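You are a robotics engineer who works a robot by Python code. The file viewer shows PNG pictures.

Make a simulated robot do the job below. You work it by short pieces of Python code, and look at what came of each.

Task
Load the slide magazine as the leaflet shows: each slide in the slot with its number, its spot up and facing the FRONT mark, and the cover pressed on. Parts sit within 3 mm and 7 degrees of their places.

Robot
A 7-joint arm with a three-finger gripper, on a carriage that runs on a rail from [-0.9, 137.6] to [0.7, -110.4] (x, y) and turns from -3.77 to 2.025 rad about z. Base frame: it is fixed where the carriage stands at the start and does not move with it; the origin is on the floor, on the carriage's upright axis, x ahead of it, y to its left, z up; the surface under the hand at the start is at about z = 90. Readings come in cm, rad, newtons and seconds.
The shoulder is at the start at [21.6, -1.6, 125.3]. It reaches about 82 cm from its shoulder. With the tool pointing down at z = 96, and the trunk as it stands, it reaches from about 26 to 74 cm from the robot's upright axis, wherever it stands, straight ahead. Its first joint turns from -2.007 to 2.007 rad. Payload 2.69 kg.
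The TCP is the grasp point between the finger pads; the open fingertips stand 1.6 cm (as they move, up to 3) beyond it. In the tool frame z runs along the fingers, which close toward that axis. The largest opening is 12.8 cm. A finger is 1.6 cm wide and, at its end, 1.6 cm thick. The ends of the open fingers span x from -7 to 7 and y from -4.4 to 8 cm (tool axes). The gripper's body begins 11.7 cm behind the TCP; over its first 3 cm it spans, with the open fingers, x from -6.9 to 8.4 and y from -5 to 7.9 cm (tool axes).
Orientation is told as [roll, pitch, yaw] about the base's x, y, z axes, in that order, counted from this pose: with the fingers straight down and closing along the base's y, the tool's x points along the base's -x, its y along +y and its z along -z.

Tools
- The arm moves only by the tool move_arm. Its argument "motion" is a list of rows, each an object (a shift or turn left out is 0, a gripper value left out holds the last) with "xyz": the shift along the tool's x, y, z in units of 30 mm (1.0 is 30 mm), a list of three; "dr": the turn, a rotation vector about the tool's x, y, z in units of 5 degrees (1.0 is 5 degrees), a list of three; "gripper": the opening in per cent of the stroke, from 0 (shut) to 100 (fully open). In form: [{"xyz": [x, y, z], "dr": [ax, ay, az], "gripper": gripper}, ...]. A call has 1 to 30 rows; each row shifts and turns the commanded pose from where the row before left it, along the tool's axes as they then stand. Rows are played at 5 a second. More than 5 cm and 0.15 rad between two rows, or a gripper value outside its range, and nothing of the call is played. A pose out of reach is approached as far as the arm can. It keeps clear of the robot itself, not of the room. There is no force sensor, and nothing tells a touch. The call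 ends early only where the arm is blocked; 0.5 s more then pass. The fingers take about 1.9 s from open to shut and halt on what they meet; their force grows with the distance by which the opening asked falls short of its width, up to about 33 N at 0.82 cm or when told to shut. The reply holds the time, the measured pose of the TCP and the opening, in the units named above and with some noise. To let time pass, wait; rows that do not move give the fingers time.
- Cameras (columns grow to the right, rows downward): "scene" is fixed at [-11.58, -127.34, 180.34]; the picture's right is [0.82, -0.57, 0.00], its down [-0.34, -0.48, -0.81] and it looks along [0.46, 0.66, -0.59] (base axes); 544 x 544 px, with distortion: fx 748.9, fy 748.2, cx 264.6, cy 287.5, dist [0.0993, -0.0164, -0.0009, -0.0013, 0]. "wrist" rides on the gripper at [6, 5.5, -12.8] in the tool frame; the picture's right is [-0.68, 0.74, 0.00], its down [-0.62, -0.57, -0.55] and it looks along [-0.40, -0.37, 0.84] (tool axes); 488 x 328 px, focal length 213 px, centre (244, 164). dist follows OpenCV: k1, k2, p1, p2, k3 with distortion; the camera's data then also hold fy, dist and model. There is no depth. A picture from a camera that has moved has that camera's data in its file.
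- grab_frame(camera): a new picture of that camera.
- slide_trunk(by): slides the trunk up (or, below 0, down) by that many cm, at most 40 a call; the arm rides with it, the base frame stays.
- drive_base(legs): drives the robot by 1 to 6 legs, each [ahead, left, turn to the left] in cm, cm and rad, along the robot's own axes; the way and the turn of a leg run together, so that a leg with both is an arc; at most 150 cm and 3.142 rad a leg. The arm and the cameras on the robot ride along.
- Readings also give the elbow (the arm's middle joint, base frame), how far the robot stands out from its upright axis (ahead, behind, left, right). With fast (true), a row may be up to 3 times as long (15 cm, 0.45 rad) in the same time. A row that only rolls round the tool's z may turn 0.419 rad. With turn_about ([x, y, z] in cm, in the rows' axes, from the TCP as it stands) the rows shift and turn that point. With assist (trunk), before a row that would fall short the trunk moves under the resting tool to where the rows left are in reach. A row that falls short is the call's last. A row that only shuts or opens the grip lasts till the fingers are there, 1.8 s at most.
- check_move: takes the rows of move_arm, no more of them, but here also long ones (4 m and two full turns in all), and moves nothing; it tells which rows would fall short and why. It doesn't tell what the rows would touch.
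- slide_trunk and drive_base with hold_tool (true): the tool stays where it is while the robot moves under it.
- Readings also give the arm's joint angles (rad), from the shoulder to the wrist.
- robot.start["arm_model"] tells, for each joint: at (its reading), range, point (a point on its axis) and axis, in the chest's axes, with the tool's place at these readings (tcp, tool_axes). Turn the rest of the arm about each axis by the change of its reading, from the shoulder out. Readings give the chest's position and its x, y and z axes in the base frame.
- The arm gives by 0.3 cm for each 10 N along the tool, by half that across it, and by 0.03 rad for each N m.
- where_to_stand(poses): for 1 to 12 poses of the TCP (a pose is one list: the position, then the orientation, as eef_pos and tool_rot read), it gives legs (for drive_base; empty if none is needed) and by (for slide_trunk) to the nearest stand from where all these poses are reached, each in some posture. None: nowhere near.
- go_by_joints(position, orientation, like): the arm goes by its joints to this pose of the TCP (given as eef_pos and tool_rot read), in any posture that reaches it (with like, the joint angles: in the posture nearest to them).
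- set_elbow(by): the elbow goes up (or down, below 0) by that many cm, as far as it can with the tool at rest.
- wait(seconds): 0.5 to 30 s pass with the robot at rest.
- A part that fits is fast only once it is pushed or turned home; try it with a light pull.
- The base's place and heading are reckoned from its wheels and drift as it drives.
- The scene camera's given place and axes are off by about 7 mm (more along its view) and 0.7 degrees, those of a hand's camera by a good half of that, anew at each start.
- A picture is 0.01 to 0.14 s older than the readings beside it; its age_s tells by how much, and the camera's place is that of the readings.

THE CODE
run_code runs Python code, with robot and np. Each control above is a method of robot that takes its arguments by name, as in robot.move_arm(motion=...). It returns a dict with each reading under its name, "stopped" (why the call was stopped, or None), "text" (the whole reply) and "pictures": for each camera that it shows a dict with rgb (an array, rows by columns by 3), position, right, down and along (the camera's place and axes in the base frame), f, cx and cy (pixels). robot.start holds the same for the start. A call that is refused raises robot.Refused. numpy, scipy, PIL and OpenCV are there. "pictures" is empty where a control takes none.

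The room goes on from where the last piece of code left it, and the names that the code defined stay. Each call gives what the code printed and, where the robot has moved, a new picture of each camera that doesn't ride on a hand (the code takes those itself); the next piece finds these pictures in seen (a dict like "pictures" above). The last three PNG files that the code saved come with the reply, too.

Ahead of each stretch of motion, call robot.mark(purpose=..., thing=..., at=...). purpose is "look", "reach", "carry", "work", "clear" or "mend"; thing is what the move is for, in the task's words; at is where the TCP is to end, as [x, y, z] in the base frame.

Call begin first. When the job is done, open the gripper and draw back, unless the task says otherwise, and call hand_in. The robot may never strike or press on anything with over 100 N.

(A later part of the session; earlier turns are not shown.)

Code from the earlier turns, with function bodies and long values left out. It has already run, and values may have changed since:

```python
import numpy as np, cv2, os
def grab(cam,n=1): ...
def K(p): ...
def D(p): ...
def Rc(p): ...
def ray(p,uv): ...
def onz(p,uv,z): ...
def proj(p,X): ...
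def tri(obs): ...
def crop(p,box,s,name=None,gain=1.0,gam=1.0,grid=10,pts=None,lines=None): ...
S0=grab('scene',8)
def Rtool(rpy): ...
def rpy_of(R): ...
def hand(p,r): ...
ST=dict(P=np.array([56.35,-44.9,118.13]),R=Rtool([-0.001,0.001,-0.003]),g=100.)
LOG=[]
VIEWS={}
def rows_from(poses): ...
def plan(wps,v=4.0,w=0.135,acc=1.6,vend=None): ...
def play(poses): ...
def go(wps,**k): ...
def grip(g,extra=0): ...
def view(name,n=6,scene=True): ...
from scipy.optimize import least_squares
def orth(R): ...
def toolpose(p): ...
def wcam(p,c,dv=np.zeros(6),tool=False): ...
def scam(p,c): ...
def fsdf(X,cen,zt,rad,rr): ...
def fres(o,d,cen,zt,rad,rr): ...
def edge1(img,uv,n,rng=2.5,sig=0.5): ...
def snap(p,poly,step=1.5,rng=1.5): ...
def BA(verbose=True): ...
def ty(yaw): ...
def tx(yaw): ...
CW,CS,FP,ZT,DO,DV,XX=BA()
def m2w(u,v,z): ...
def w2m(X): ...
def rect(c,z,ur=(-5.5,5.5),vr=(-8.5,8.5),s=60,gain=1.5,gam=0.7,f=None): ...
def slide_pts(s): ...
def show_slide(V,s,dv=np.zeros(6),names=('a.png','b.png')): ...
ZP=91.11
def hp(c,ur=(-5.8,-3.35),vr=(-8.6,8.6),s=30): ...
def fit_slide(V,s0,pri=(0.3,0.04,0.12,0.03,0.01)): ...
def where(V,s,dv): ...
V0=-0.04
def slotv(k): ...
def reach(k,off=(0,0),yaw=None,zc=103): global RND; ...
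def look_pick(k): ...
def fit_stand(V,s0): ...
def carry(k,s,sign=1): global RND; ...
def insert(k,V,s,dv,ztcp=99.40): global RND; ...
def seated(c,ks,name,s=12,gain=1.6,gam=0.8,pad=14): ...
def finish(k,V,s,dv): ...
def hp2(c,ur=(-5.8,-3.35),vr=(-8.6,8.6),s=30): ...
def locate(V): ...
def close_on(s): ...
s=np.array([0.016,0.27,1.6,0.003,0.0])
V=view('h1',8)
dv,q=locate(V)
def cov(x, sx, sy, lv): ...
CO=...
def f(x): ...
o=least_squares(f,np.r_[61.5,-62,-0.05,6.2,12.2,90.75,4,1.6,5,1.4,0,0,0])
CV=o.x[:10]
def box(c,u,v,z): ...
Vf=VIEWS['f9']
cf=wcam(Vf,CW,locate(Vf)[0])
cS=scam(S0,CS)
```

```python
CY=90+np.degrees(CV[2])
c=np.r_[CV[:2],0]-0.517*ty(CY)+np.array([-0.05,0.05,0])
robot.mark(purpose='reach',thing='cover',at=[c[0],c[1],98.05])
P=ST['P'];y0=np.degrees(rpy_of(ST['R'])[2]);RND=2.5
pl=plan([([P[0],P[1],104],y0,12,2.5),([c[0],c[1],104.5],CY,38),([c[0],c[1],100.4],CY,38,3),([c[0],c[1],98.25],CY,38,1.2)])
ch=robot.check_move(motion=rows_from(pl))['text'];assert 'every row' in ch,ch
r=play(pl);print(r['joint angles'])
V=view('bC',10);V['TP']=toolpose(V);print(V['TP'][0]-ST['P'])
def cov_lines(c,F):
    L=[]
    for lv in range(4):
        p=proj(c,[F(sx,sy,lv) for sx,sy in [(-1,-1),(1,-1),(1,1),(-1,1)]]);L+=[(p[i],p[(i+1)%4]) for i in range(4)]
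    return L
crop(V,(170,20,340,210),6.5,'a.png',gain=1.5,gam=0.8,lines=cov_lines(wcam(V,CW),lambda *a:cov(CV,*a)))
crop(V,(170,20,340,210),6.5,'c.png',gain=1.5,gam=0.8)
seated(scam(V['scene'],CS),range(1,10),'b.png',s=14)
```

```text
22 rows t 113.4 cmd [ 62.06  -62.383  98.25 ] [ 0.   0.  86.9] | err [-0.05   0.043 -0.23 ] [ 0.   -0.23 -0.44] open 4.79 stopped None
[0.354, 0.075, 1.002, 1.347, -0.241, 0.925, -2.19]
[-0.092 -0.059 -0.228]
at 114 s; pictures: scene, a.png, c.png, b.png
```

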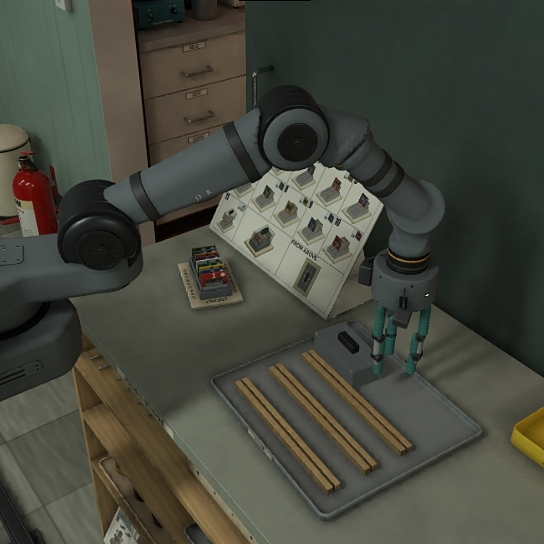

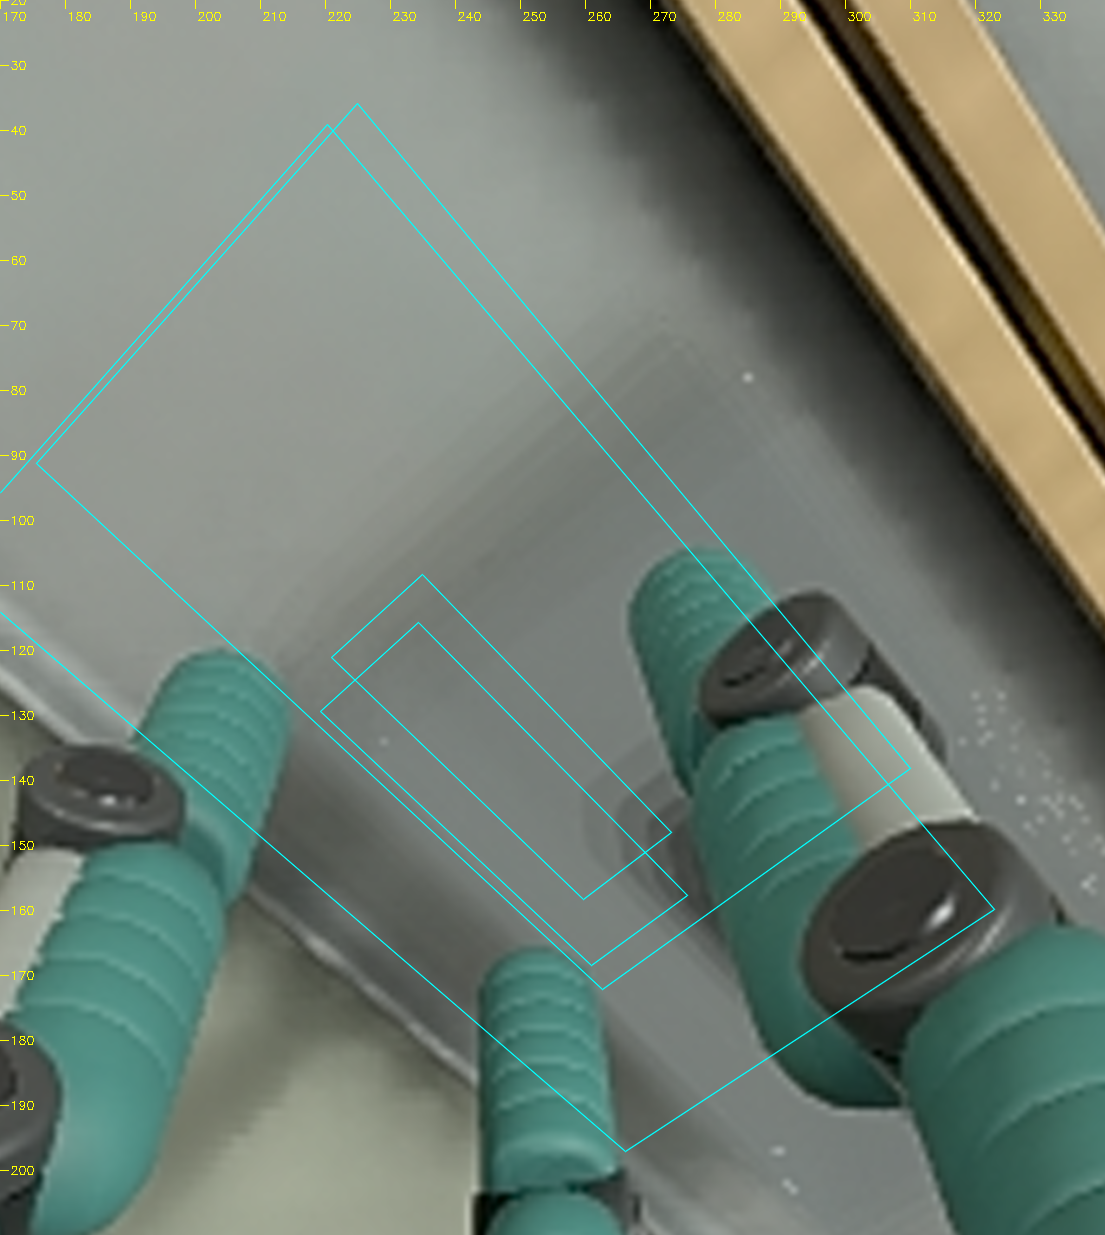

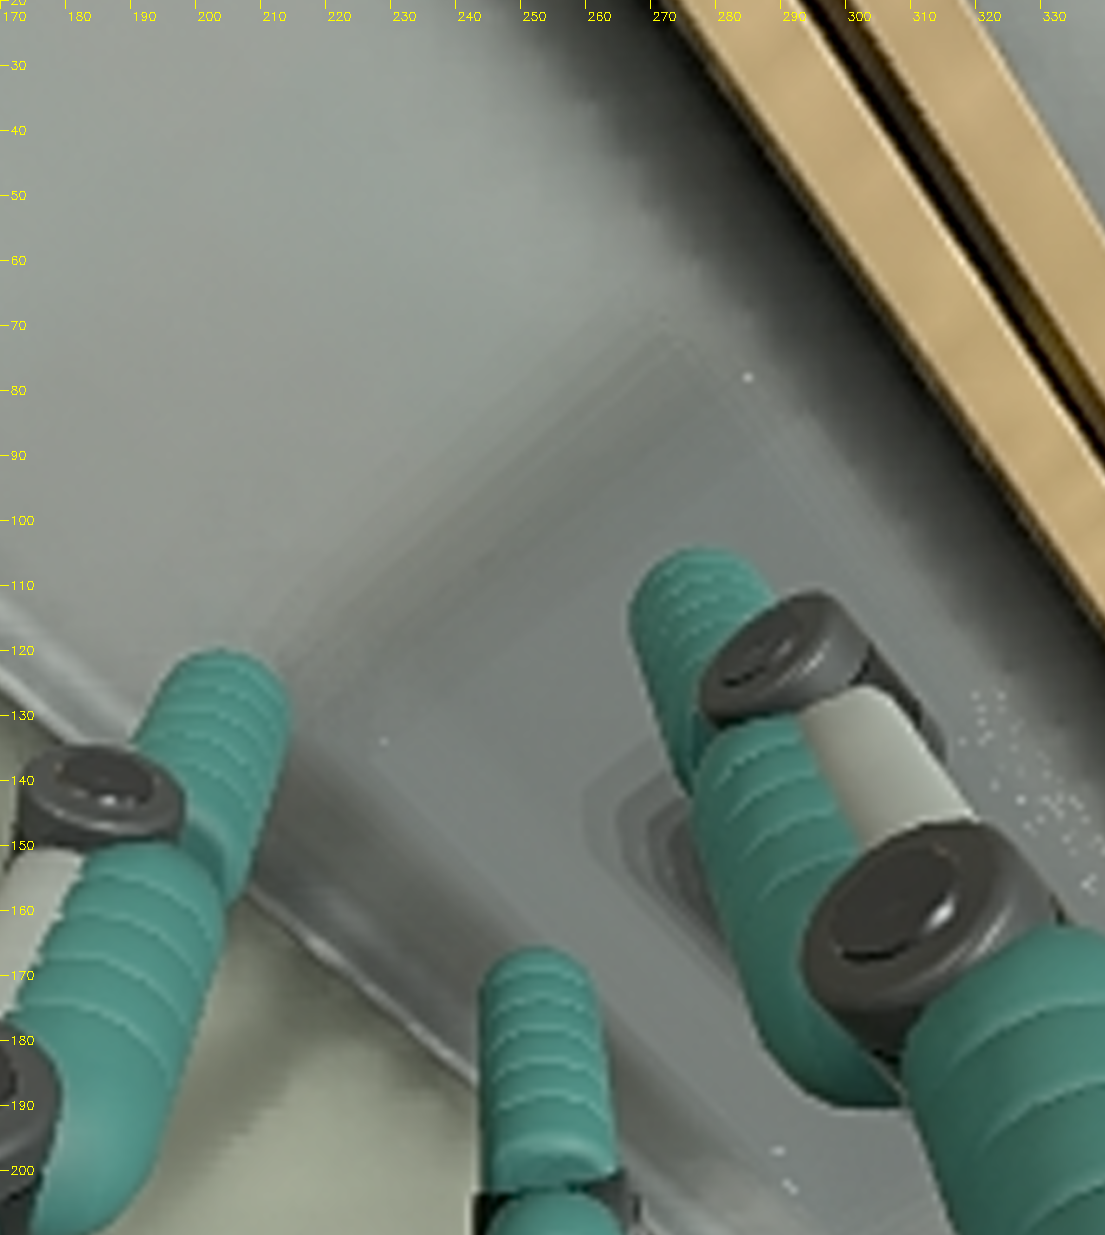

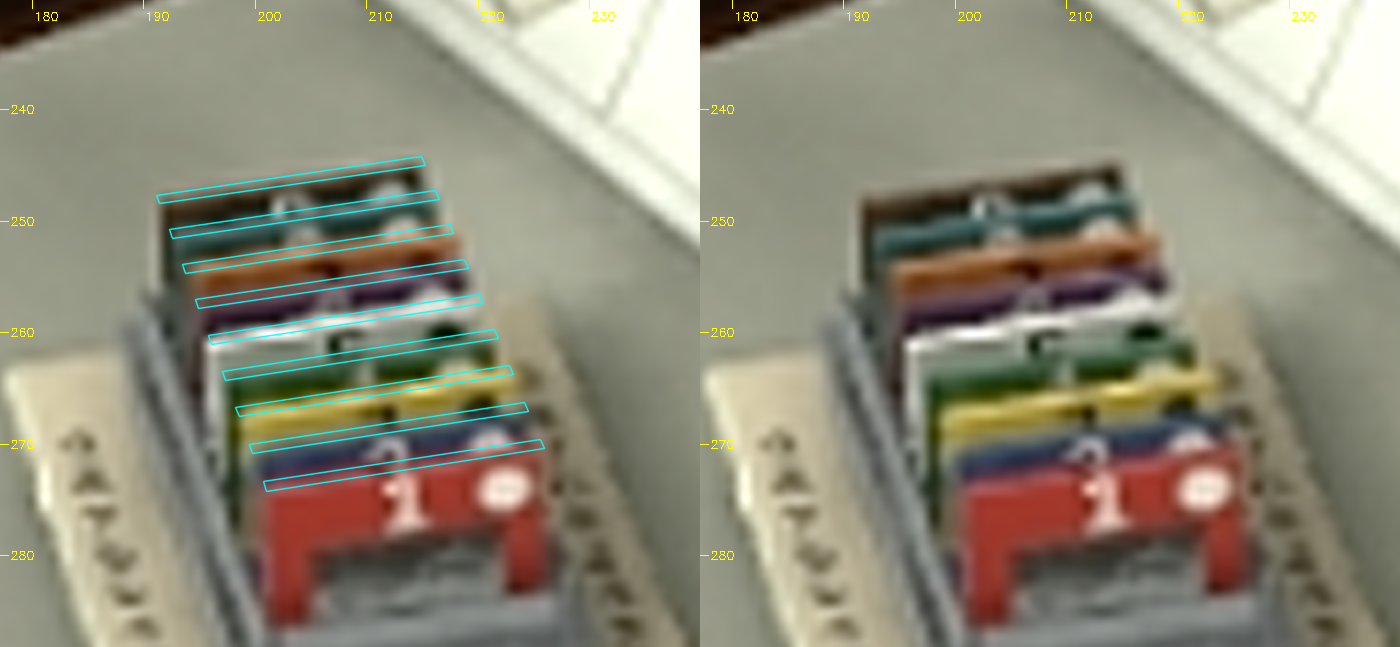

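```python
print(LOG[-1][2]['text'])
g1=robot.grab_frame(camera='scene');print(g1['text'])
V=view('bC2',10);V['TP']=toolpose(V);print(V['TP'][0]-ST['P'])
crop(V,(0,0,488,328),3,'a.png',gain=1.4,grid=50)
crop(V['scene'],(290,290,440,420),9,'b.png',gain=1.9)
crop(VIEWS['bC']['scene'],(290,290,440,420),9,'c.png',gain=1.9)
```

```text
clock: 113.4
eef_pos: [62.01, -62.34, 98.02]
tool_rot: [0.0, -0.004, 1.509]
opening: 4.79
joint angles: [0.354, 0.075, 1.002, 1.347, -0.241, 0.925, -2.19]
elbow: [44.98, -54.78, 139.61]
joints allow a turn about the tool's z of: [5.585, -0.873]
trunk travel left (down, up): [-89.0, 10.0]
robot x, y, heading: [0.47, -37.98, -0.003]
stands out: [67.6, 21.9, 196.8, 93.4]
chest position: [0.4, -38.01, 127.4]
chest axes: [[1.0, -0.0042, -0.0003], [0.0042, 1.0, 0.0001], [0.0003, -0.0001, 1.0]]
taken
[-0.088 -0.057 -0.221]
at 114 s; pictures: a.png, b.png, c.png
```

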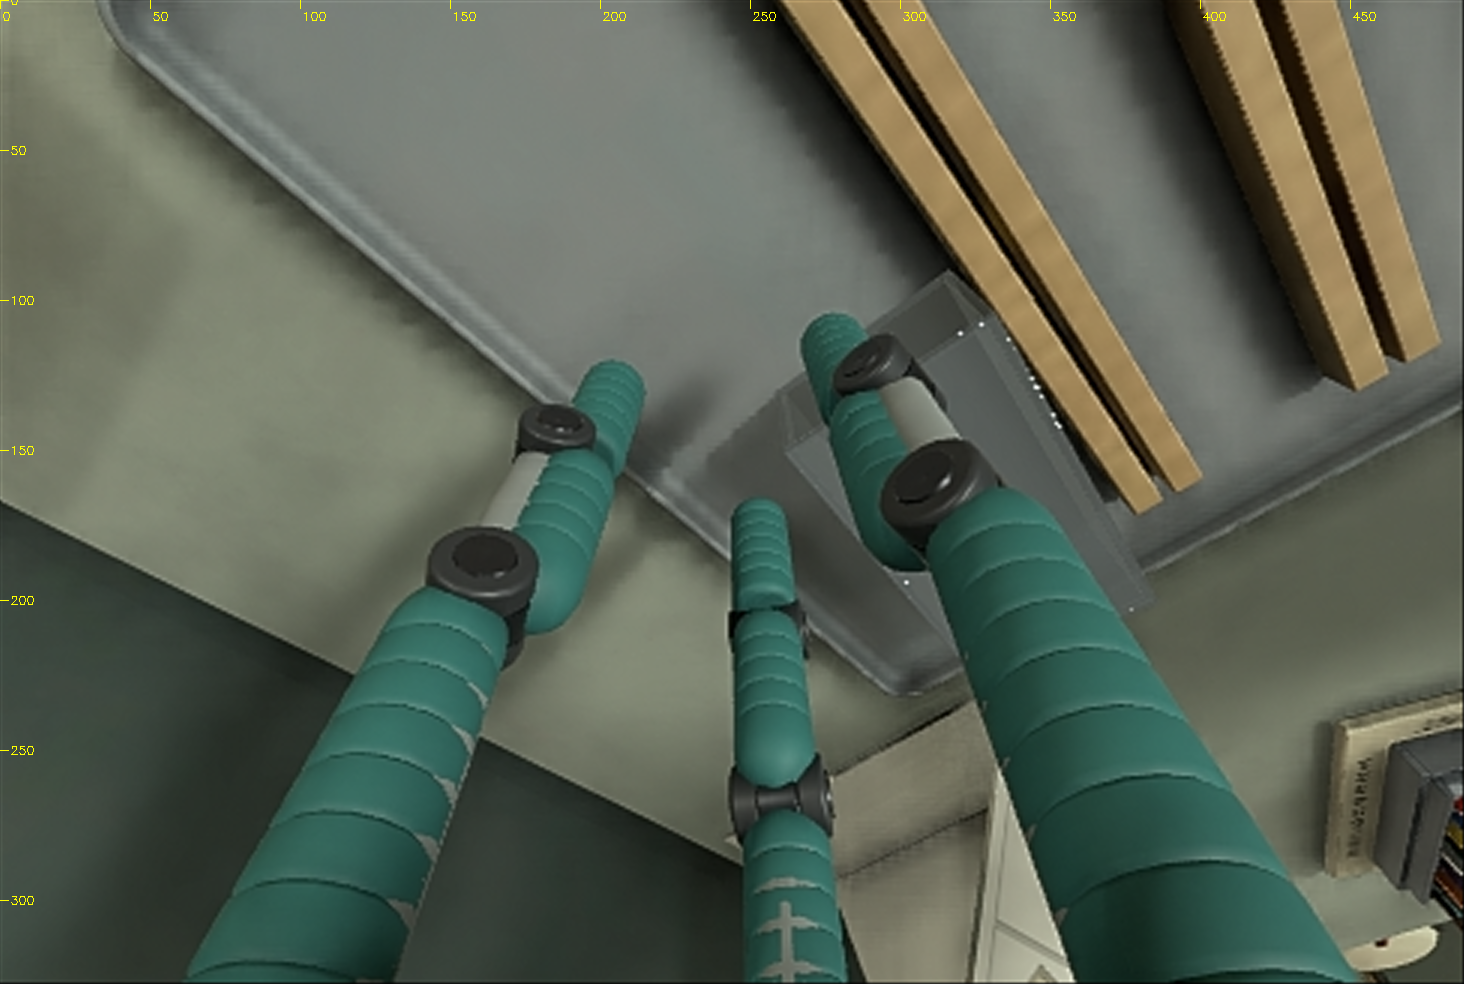

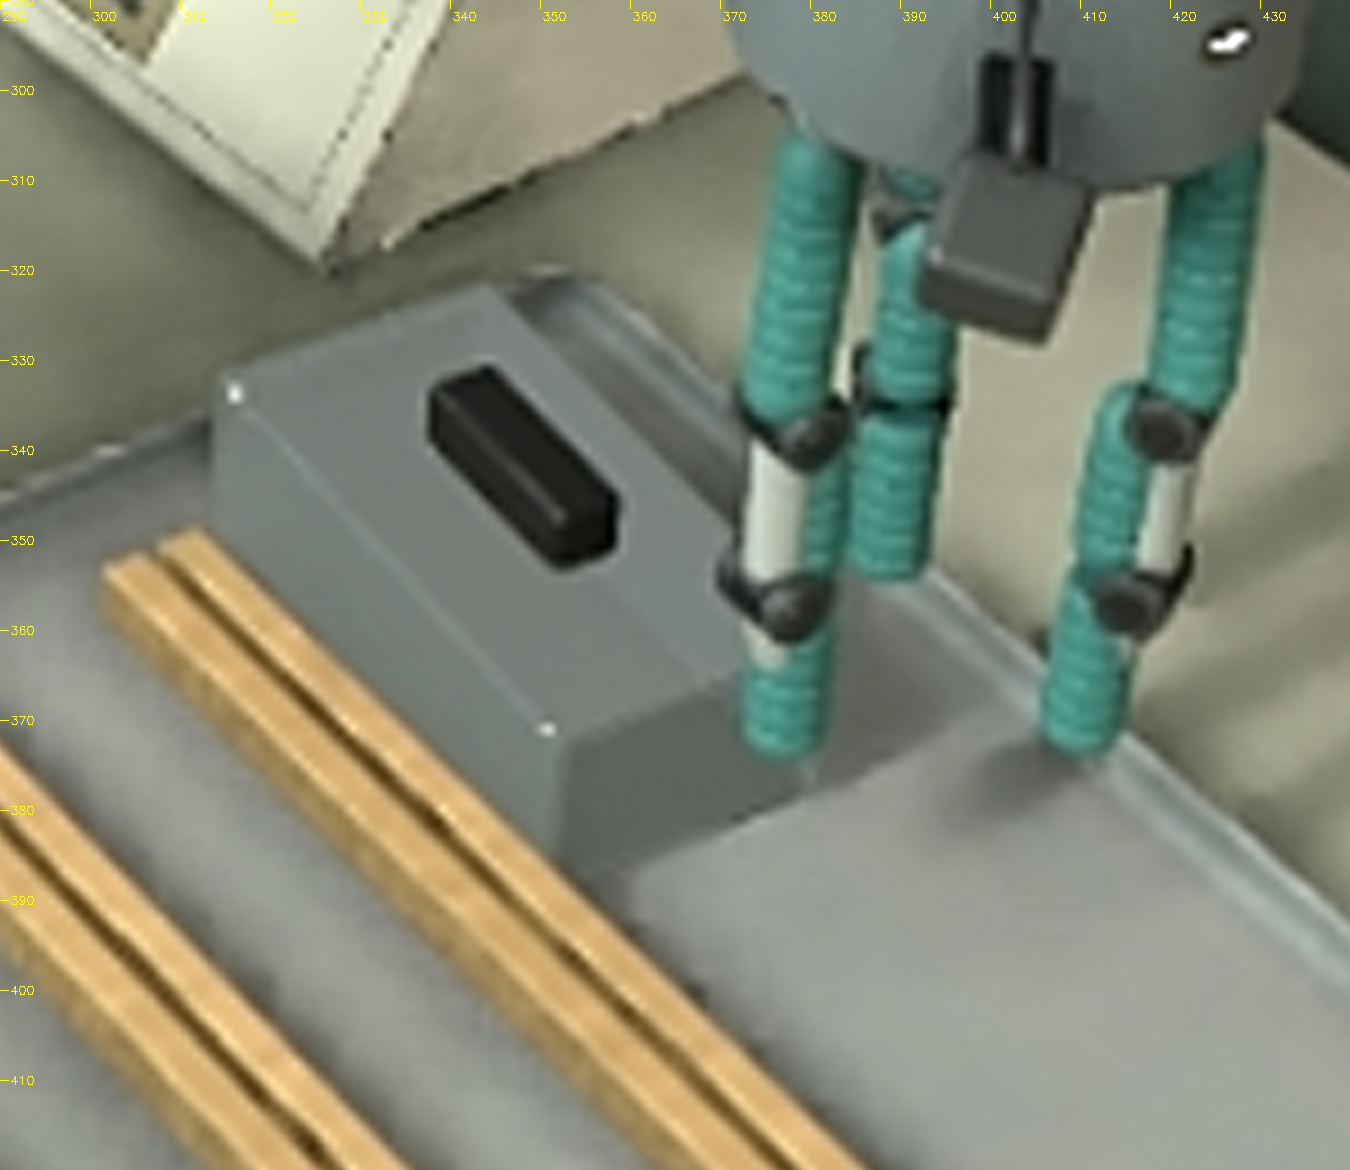

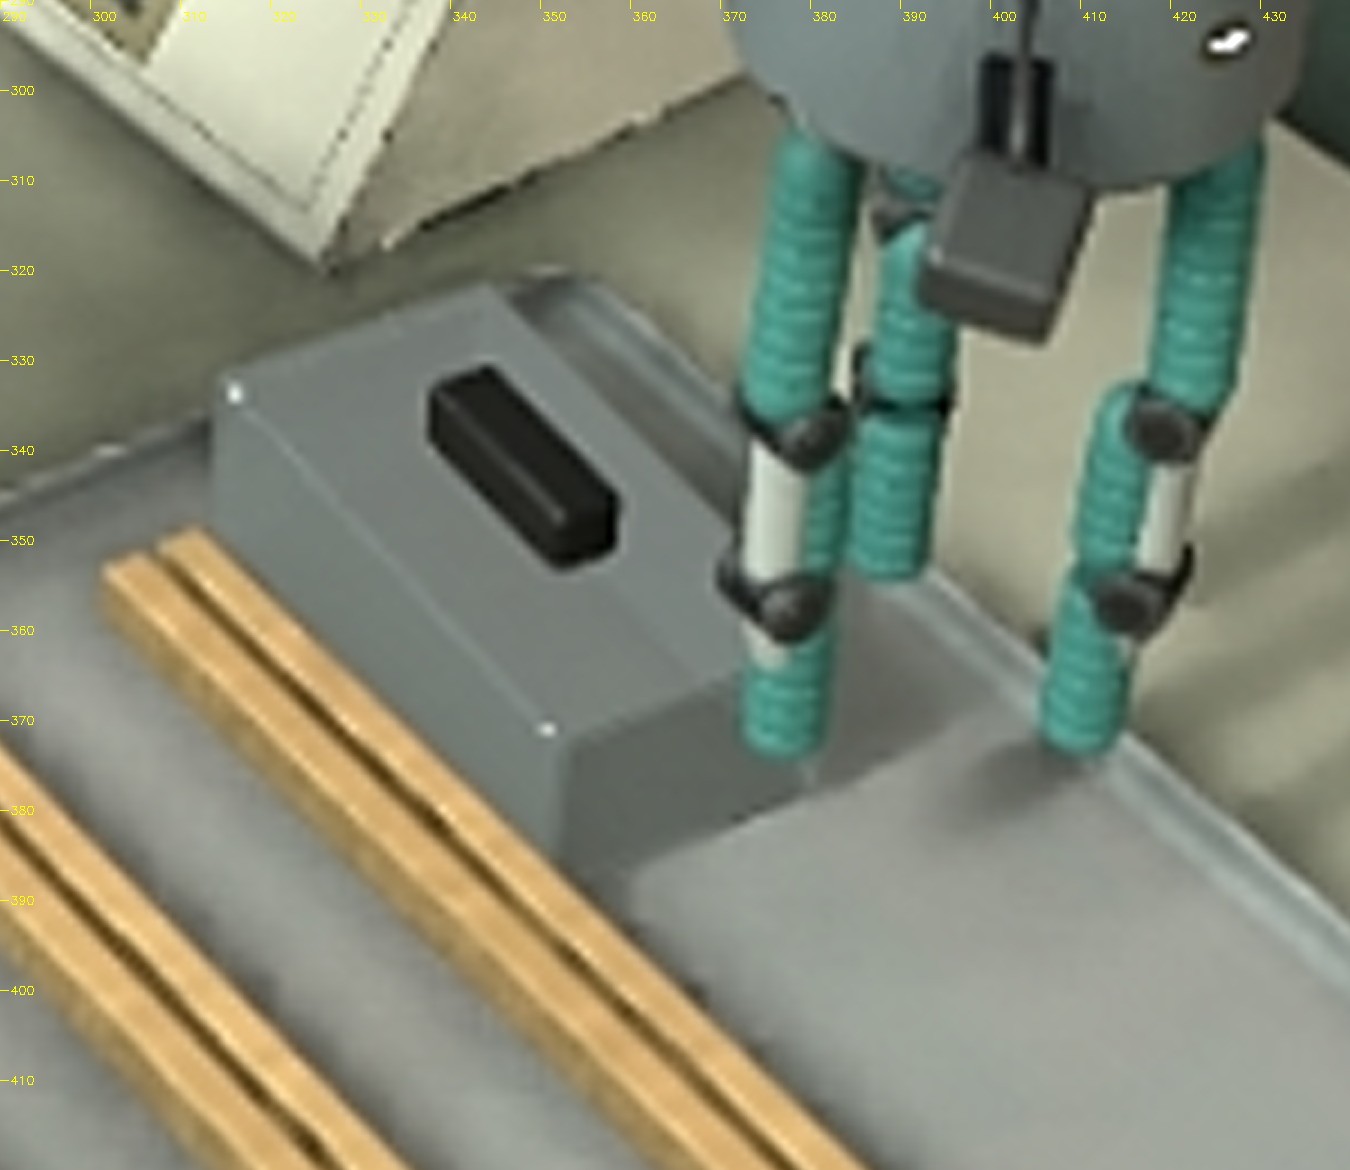

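```python
CV0=CV.copy()
CO=[('S',-1,1,1,(313.8,332)),('S',1,1,1,(344,321.3)),('S',-1,-1,1,(353,372)),('S',1,-1,0,(380,378.7)),
('w',-1,-1,0,(316.3,89.7)),('w',-1,-1,1,(329,106.5)),('w',-1,1,1,(384.5,201)),('w',1,-1,0,(259,130.3)),('w',1,-1,1,(262,150.5)),
('S',1,1,3,(344.5,330.2)),('S',-1,1,3,(337.5,333.5)),('S',-1,1,2,(337.5,338.5)),('S',-1,-1,2,(352.3,354.2)),('S',1,-1,2,(358.5,351.3)),('S',1,-1,3,(359,345))]
def f(x):
    cams={'S':scam(S0,CS),'w':wcam(V,CW,np.r_[x[3:6],0,0,0])};y=np.r_[x[:3],CV0[3:]]
    return np.r_[np.concatenate([(proj(cams[k],cov(y,sx,sy,lv))[0]-uv)/(0.6 if lv<2 else 0.9) for k,sx,sy,lv,uv in CO]),x[3:6]/0.08]
o=least_squares(f,np.r_[59,-53,-0.1,0,0,0],loss='soft_l1');CV=np.r_[o.x[:3],CV0[3:]];print(o.x,np.degrees(o.x[2]),np.round(o.fun,1))
crop(V,(245,75,400,225),7.5,'a.png',gain=1.6,gam=0.8,lines=cov_lines(wcam(V,CW,np.r_[o.x[3:6],0,0,0]),lambda *a:cov(CV,*a)))
crop(V,(245,75,400,225),7.5,'c.png',gain=1.6,gam=0.8)
crop(V['scene'],(300,310,400,400),11,'b.png',gain=1.9,lines=cov_lines(scam(S0,CS),lambda *a:cov(CV,*a)))
```

```text
[ 59.375 -54.037  -0.135  -0.18    0.005   0.068] -7.740672915101119 [ 1.3 -1.3  0.2 -0.3 -1.7  0.   1.1 -0.6 -1.6  1.3  4.  -2.1  1.  -0.2 -0.4 -0.2 -0.2  0.6  0.4 -0.   0.3 -0.9 -0.2  0.9 -0.9  0.2  0.2  0.5  0.4  0.1 -2.3
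  0.1  0.8]
at 114 s; pictures: a.png, c.png, b.png
```

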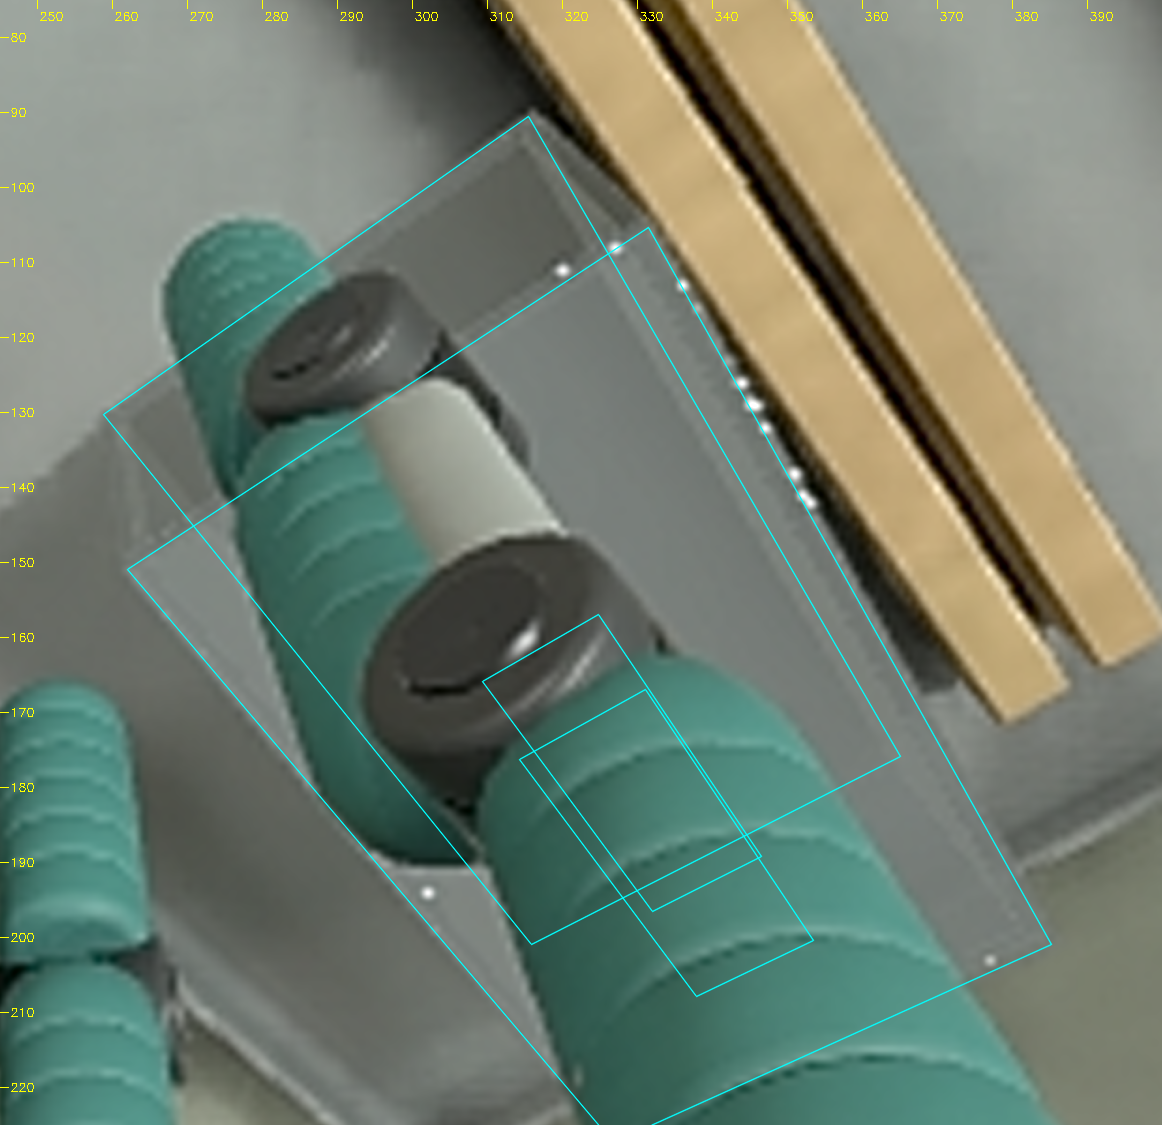

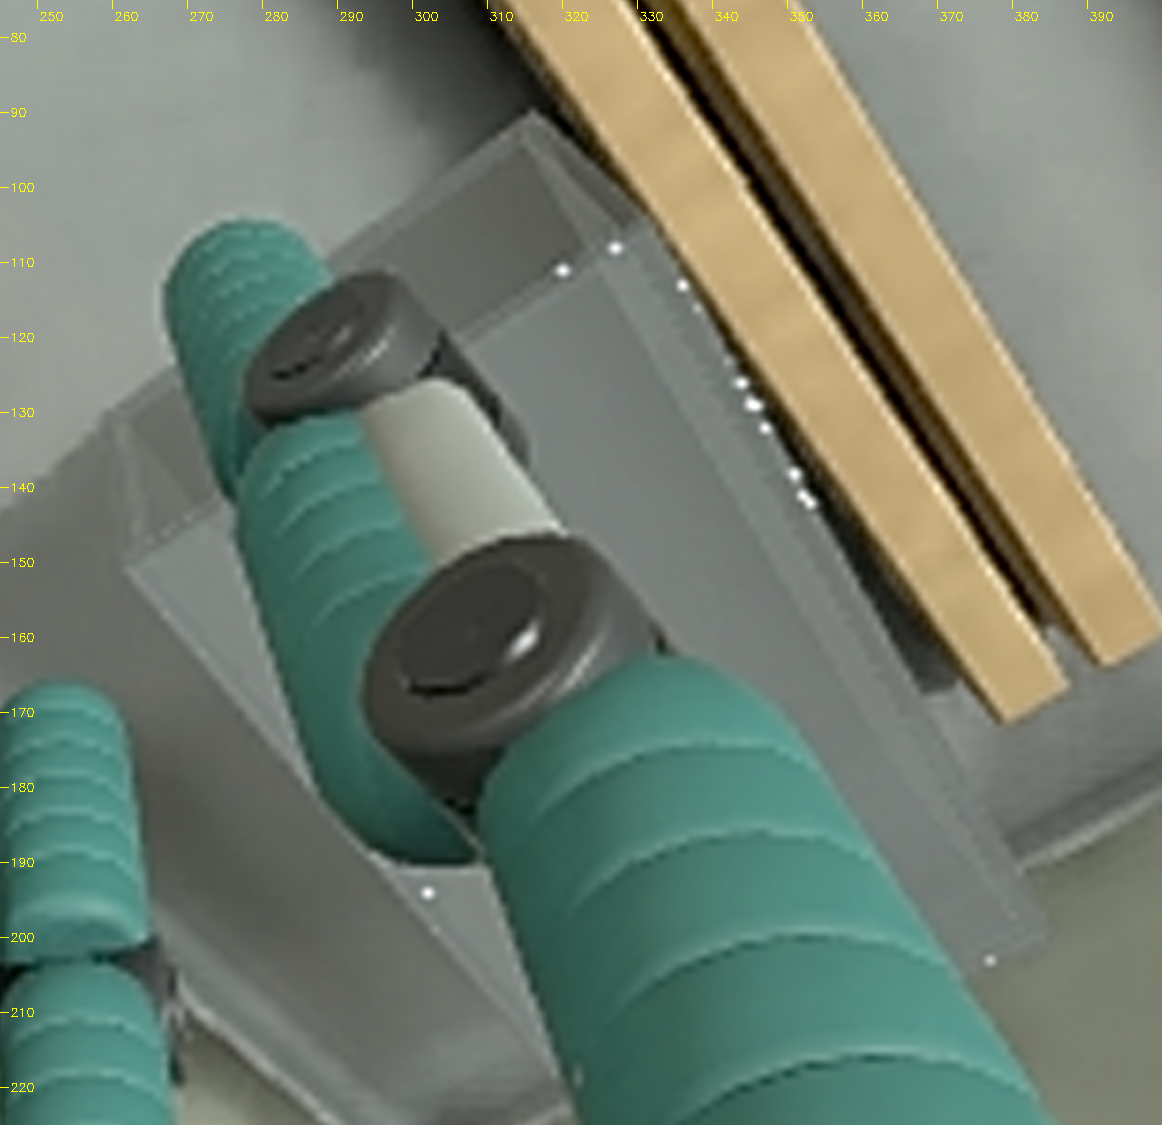

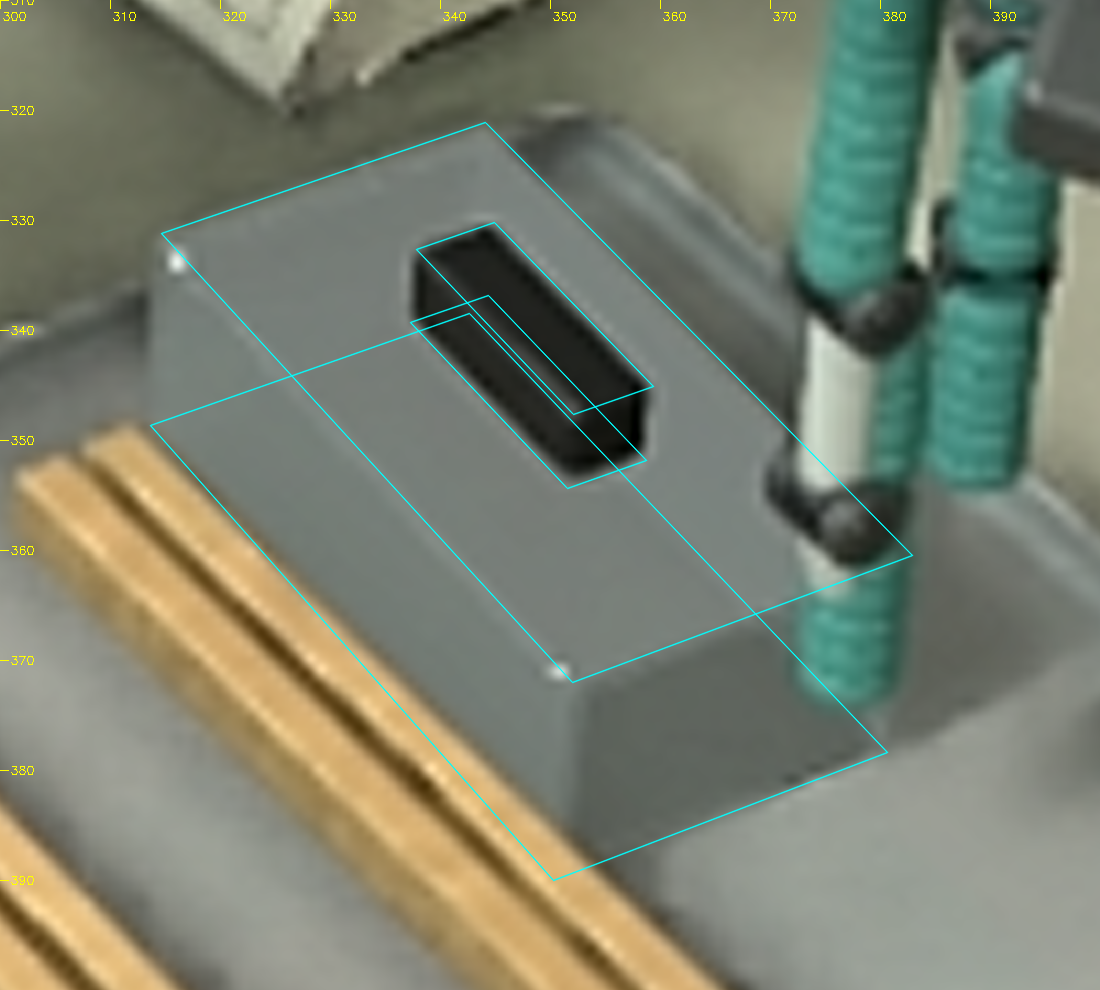

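```python
CY=90+np.degrees(CV[2])
c=np.r_[CV[:2],0]-0.517*ty(CY)+np.array([0.1,0.0,0])
robot.mark(purpose='mend',thing='cover',at=[c[0],c[1],98.45])
P=ST['P'];y0=np.degrees(rpy_of(ST['R'])[2]);RND=1.5
r=go([([P[0],P[1],102.3],y0,38,1.6),([c[0],c[1],102.3],CY+0.3,38,2.0),([c[0],c[1],100.3],CY+0.3,38,1.0)])
V=view('bC3',10);V['TP']=toolpose(V);print(V['TP'][0]-ST['P'])
crop(V,(160,20,340,210),6.5,'a.png',gain=1.5,gam=0.8,lines=cov_lines(wcam(V,CW),lambda *a:cov(CV,*a)))
crop(V,(160,20,340,210),6.5,'c.png',gain=1.5,gam=0.8)
crop(V['scene'],(300,290,400,400),11,'b.png',gain=1.9)
```

```text
9 rows t 116.0 cmd [ 59.987 -54.107 100.3  ] [ 0.    0.   82.56] | err [ 0.133 -0.073  0.02 ] [ 0.   -0.17 -0.34] open 4.79 stopped None
[ 0.045 -0.105  0.023]
at 116 s; pictures: scene, a.png, c.png, b.png
```

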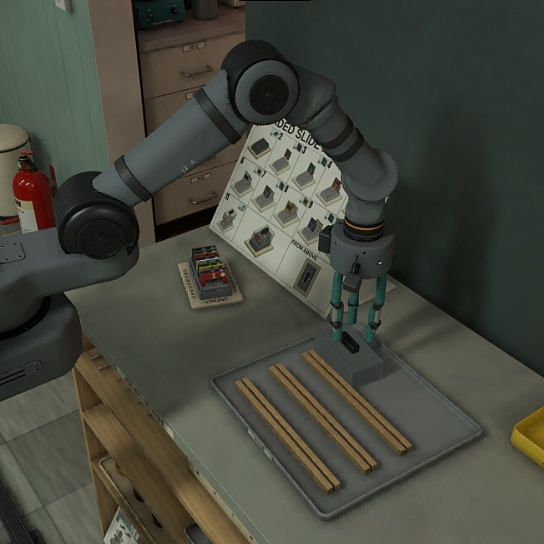

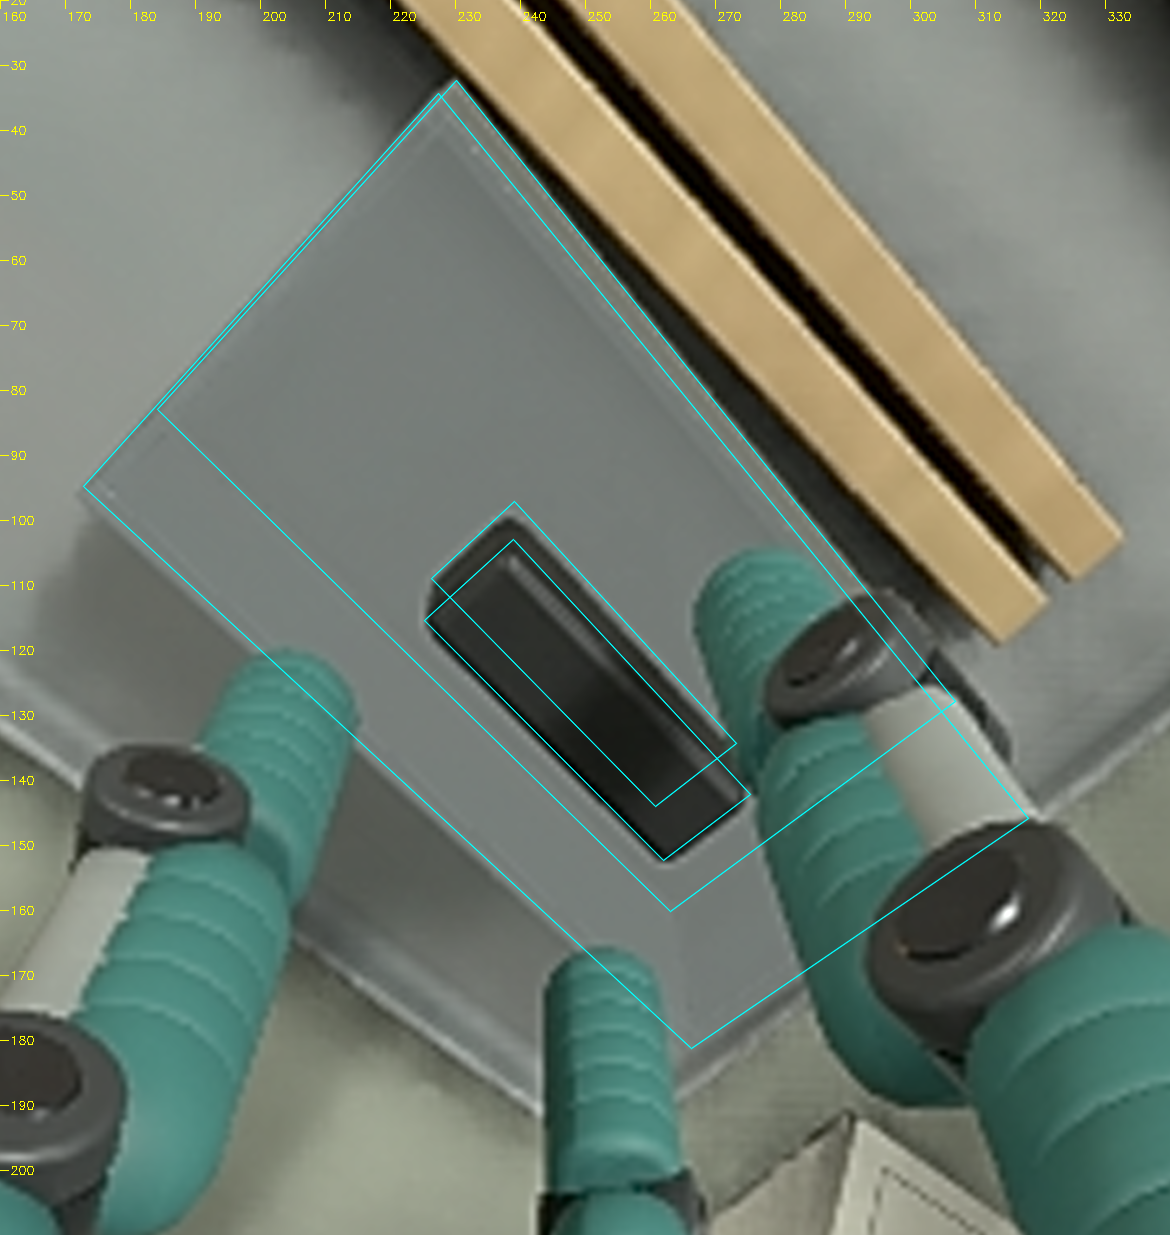

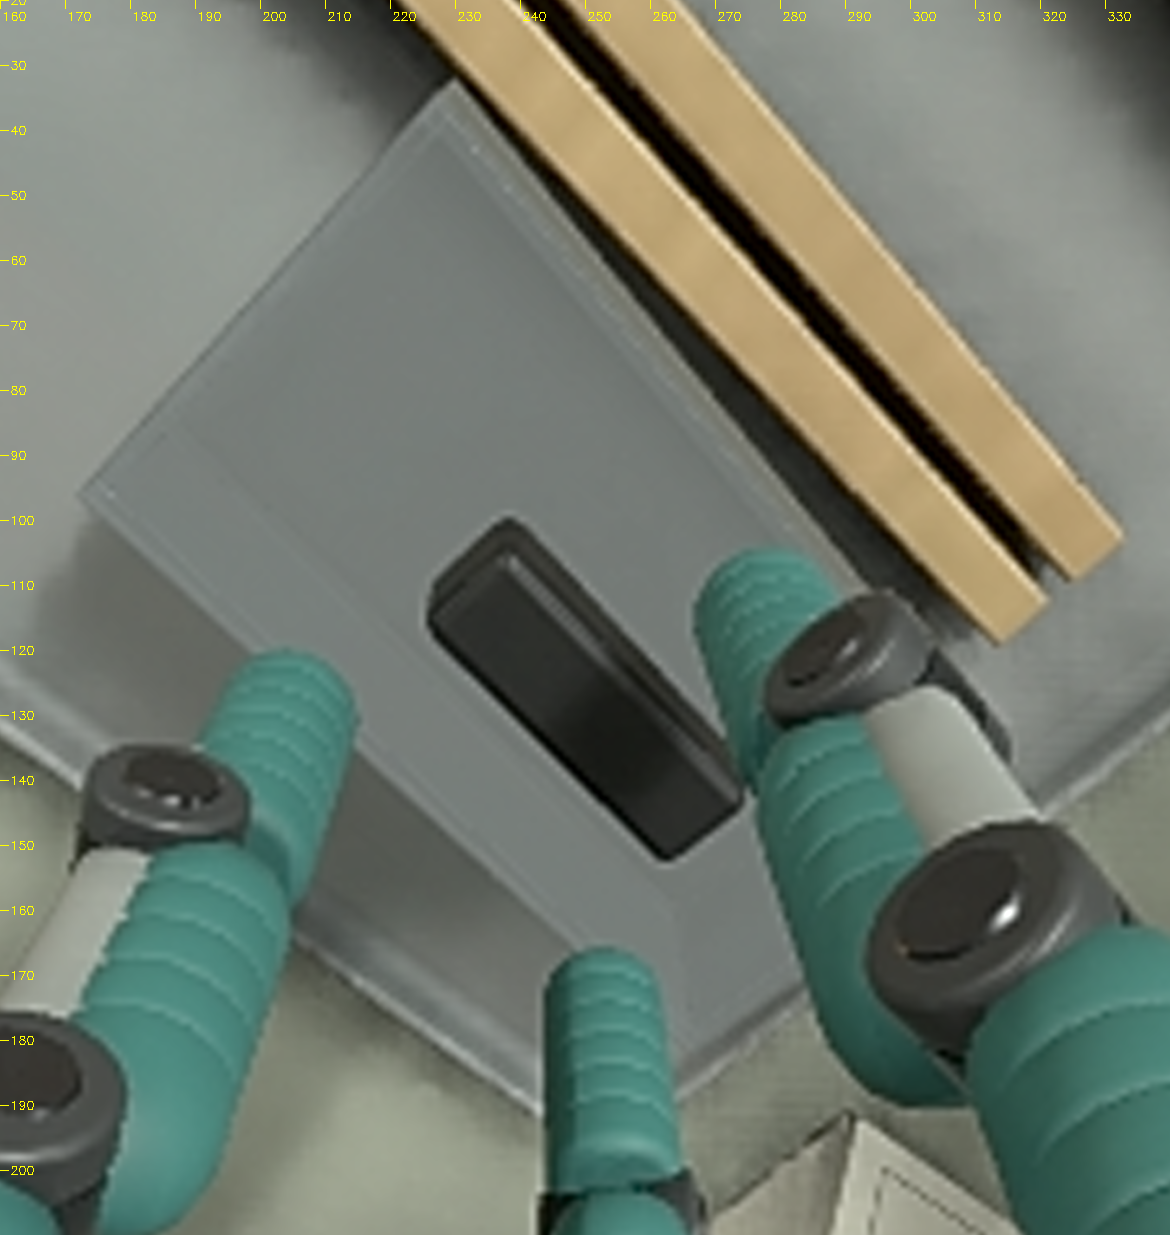

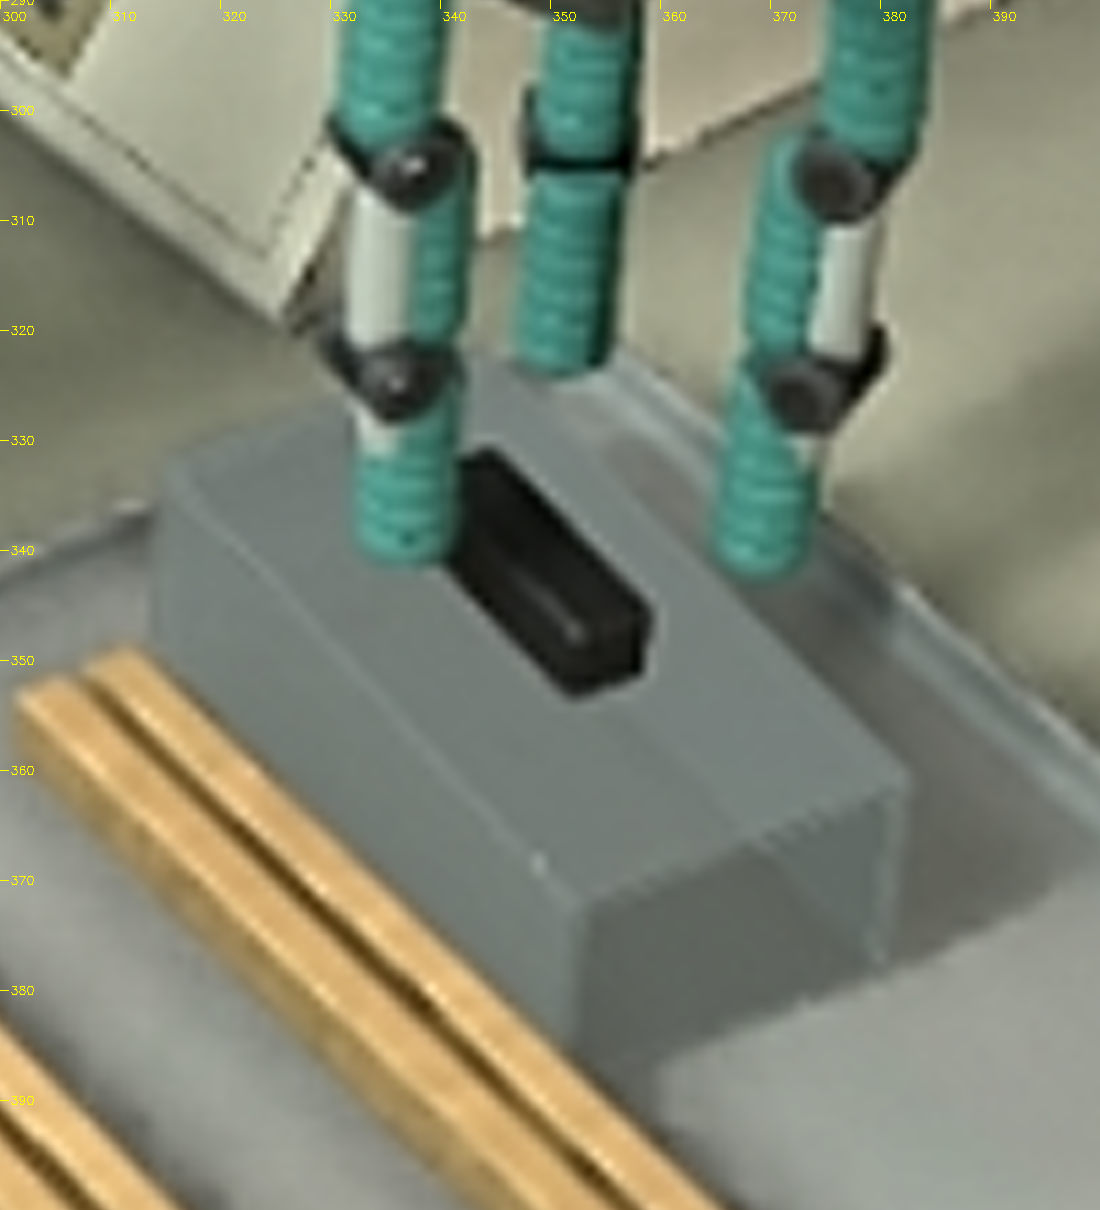

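```python
T=ST['P']+0.09*ty(CY)-0.08*tx(CY)
robot.mark(purpose='reach',thing='cover',at=[T[0],T[1],98.45])
RND=0.4
r=go([([T[0],T[1],99.7],CY+0.3,36,0.6),([T[0],T[1],98.45],CY+0.3,35,0.6)],acc=0.4)
V=view('bC4',8);V['TP']=toolpose(V);print(V['TP'][0]-ST['P'],V['TP'][1].T@(np.r_[CV[0]+0.05,CV[1],CV[5]+CV[6]]-V['TP'][0]))
crop(V,(150,20,340,210),6,'a.png',gain=1.5,gam=0.8,lines=cov_lines(wcam(V,CW),lambda *a:cov(CV,*a)))
crop(V['scene'],(300,290,400,400),10,'b.png',gain=1.9)
```

```text
4 rows t 117.1 cmd [ 59.909 -54.015  98.45 ] [ 0.    0.   82.56] | err [ 0.151 -0.185 -0.03 ] [ 0.   -0.29 -0.34] open 4.5 stopped None
[ 0.079 -0.19  -0.023] [-0.075  0.587  3.455]
at 117 s; pictures: scene, a.png, b.png
```

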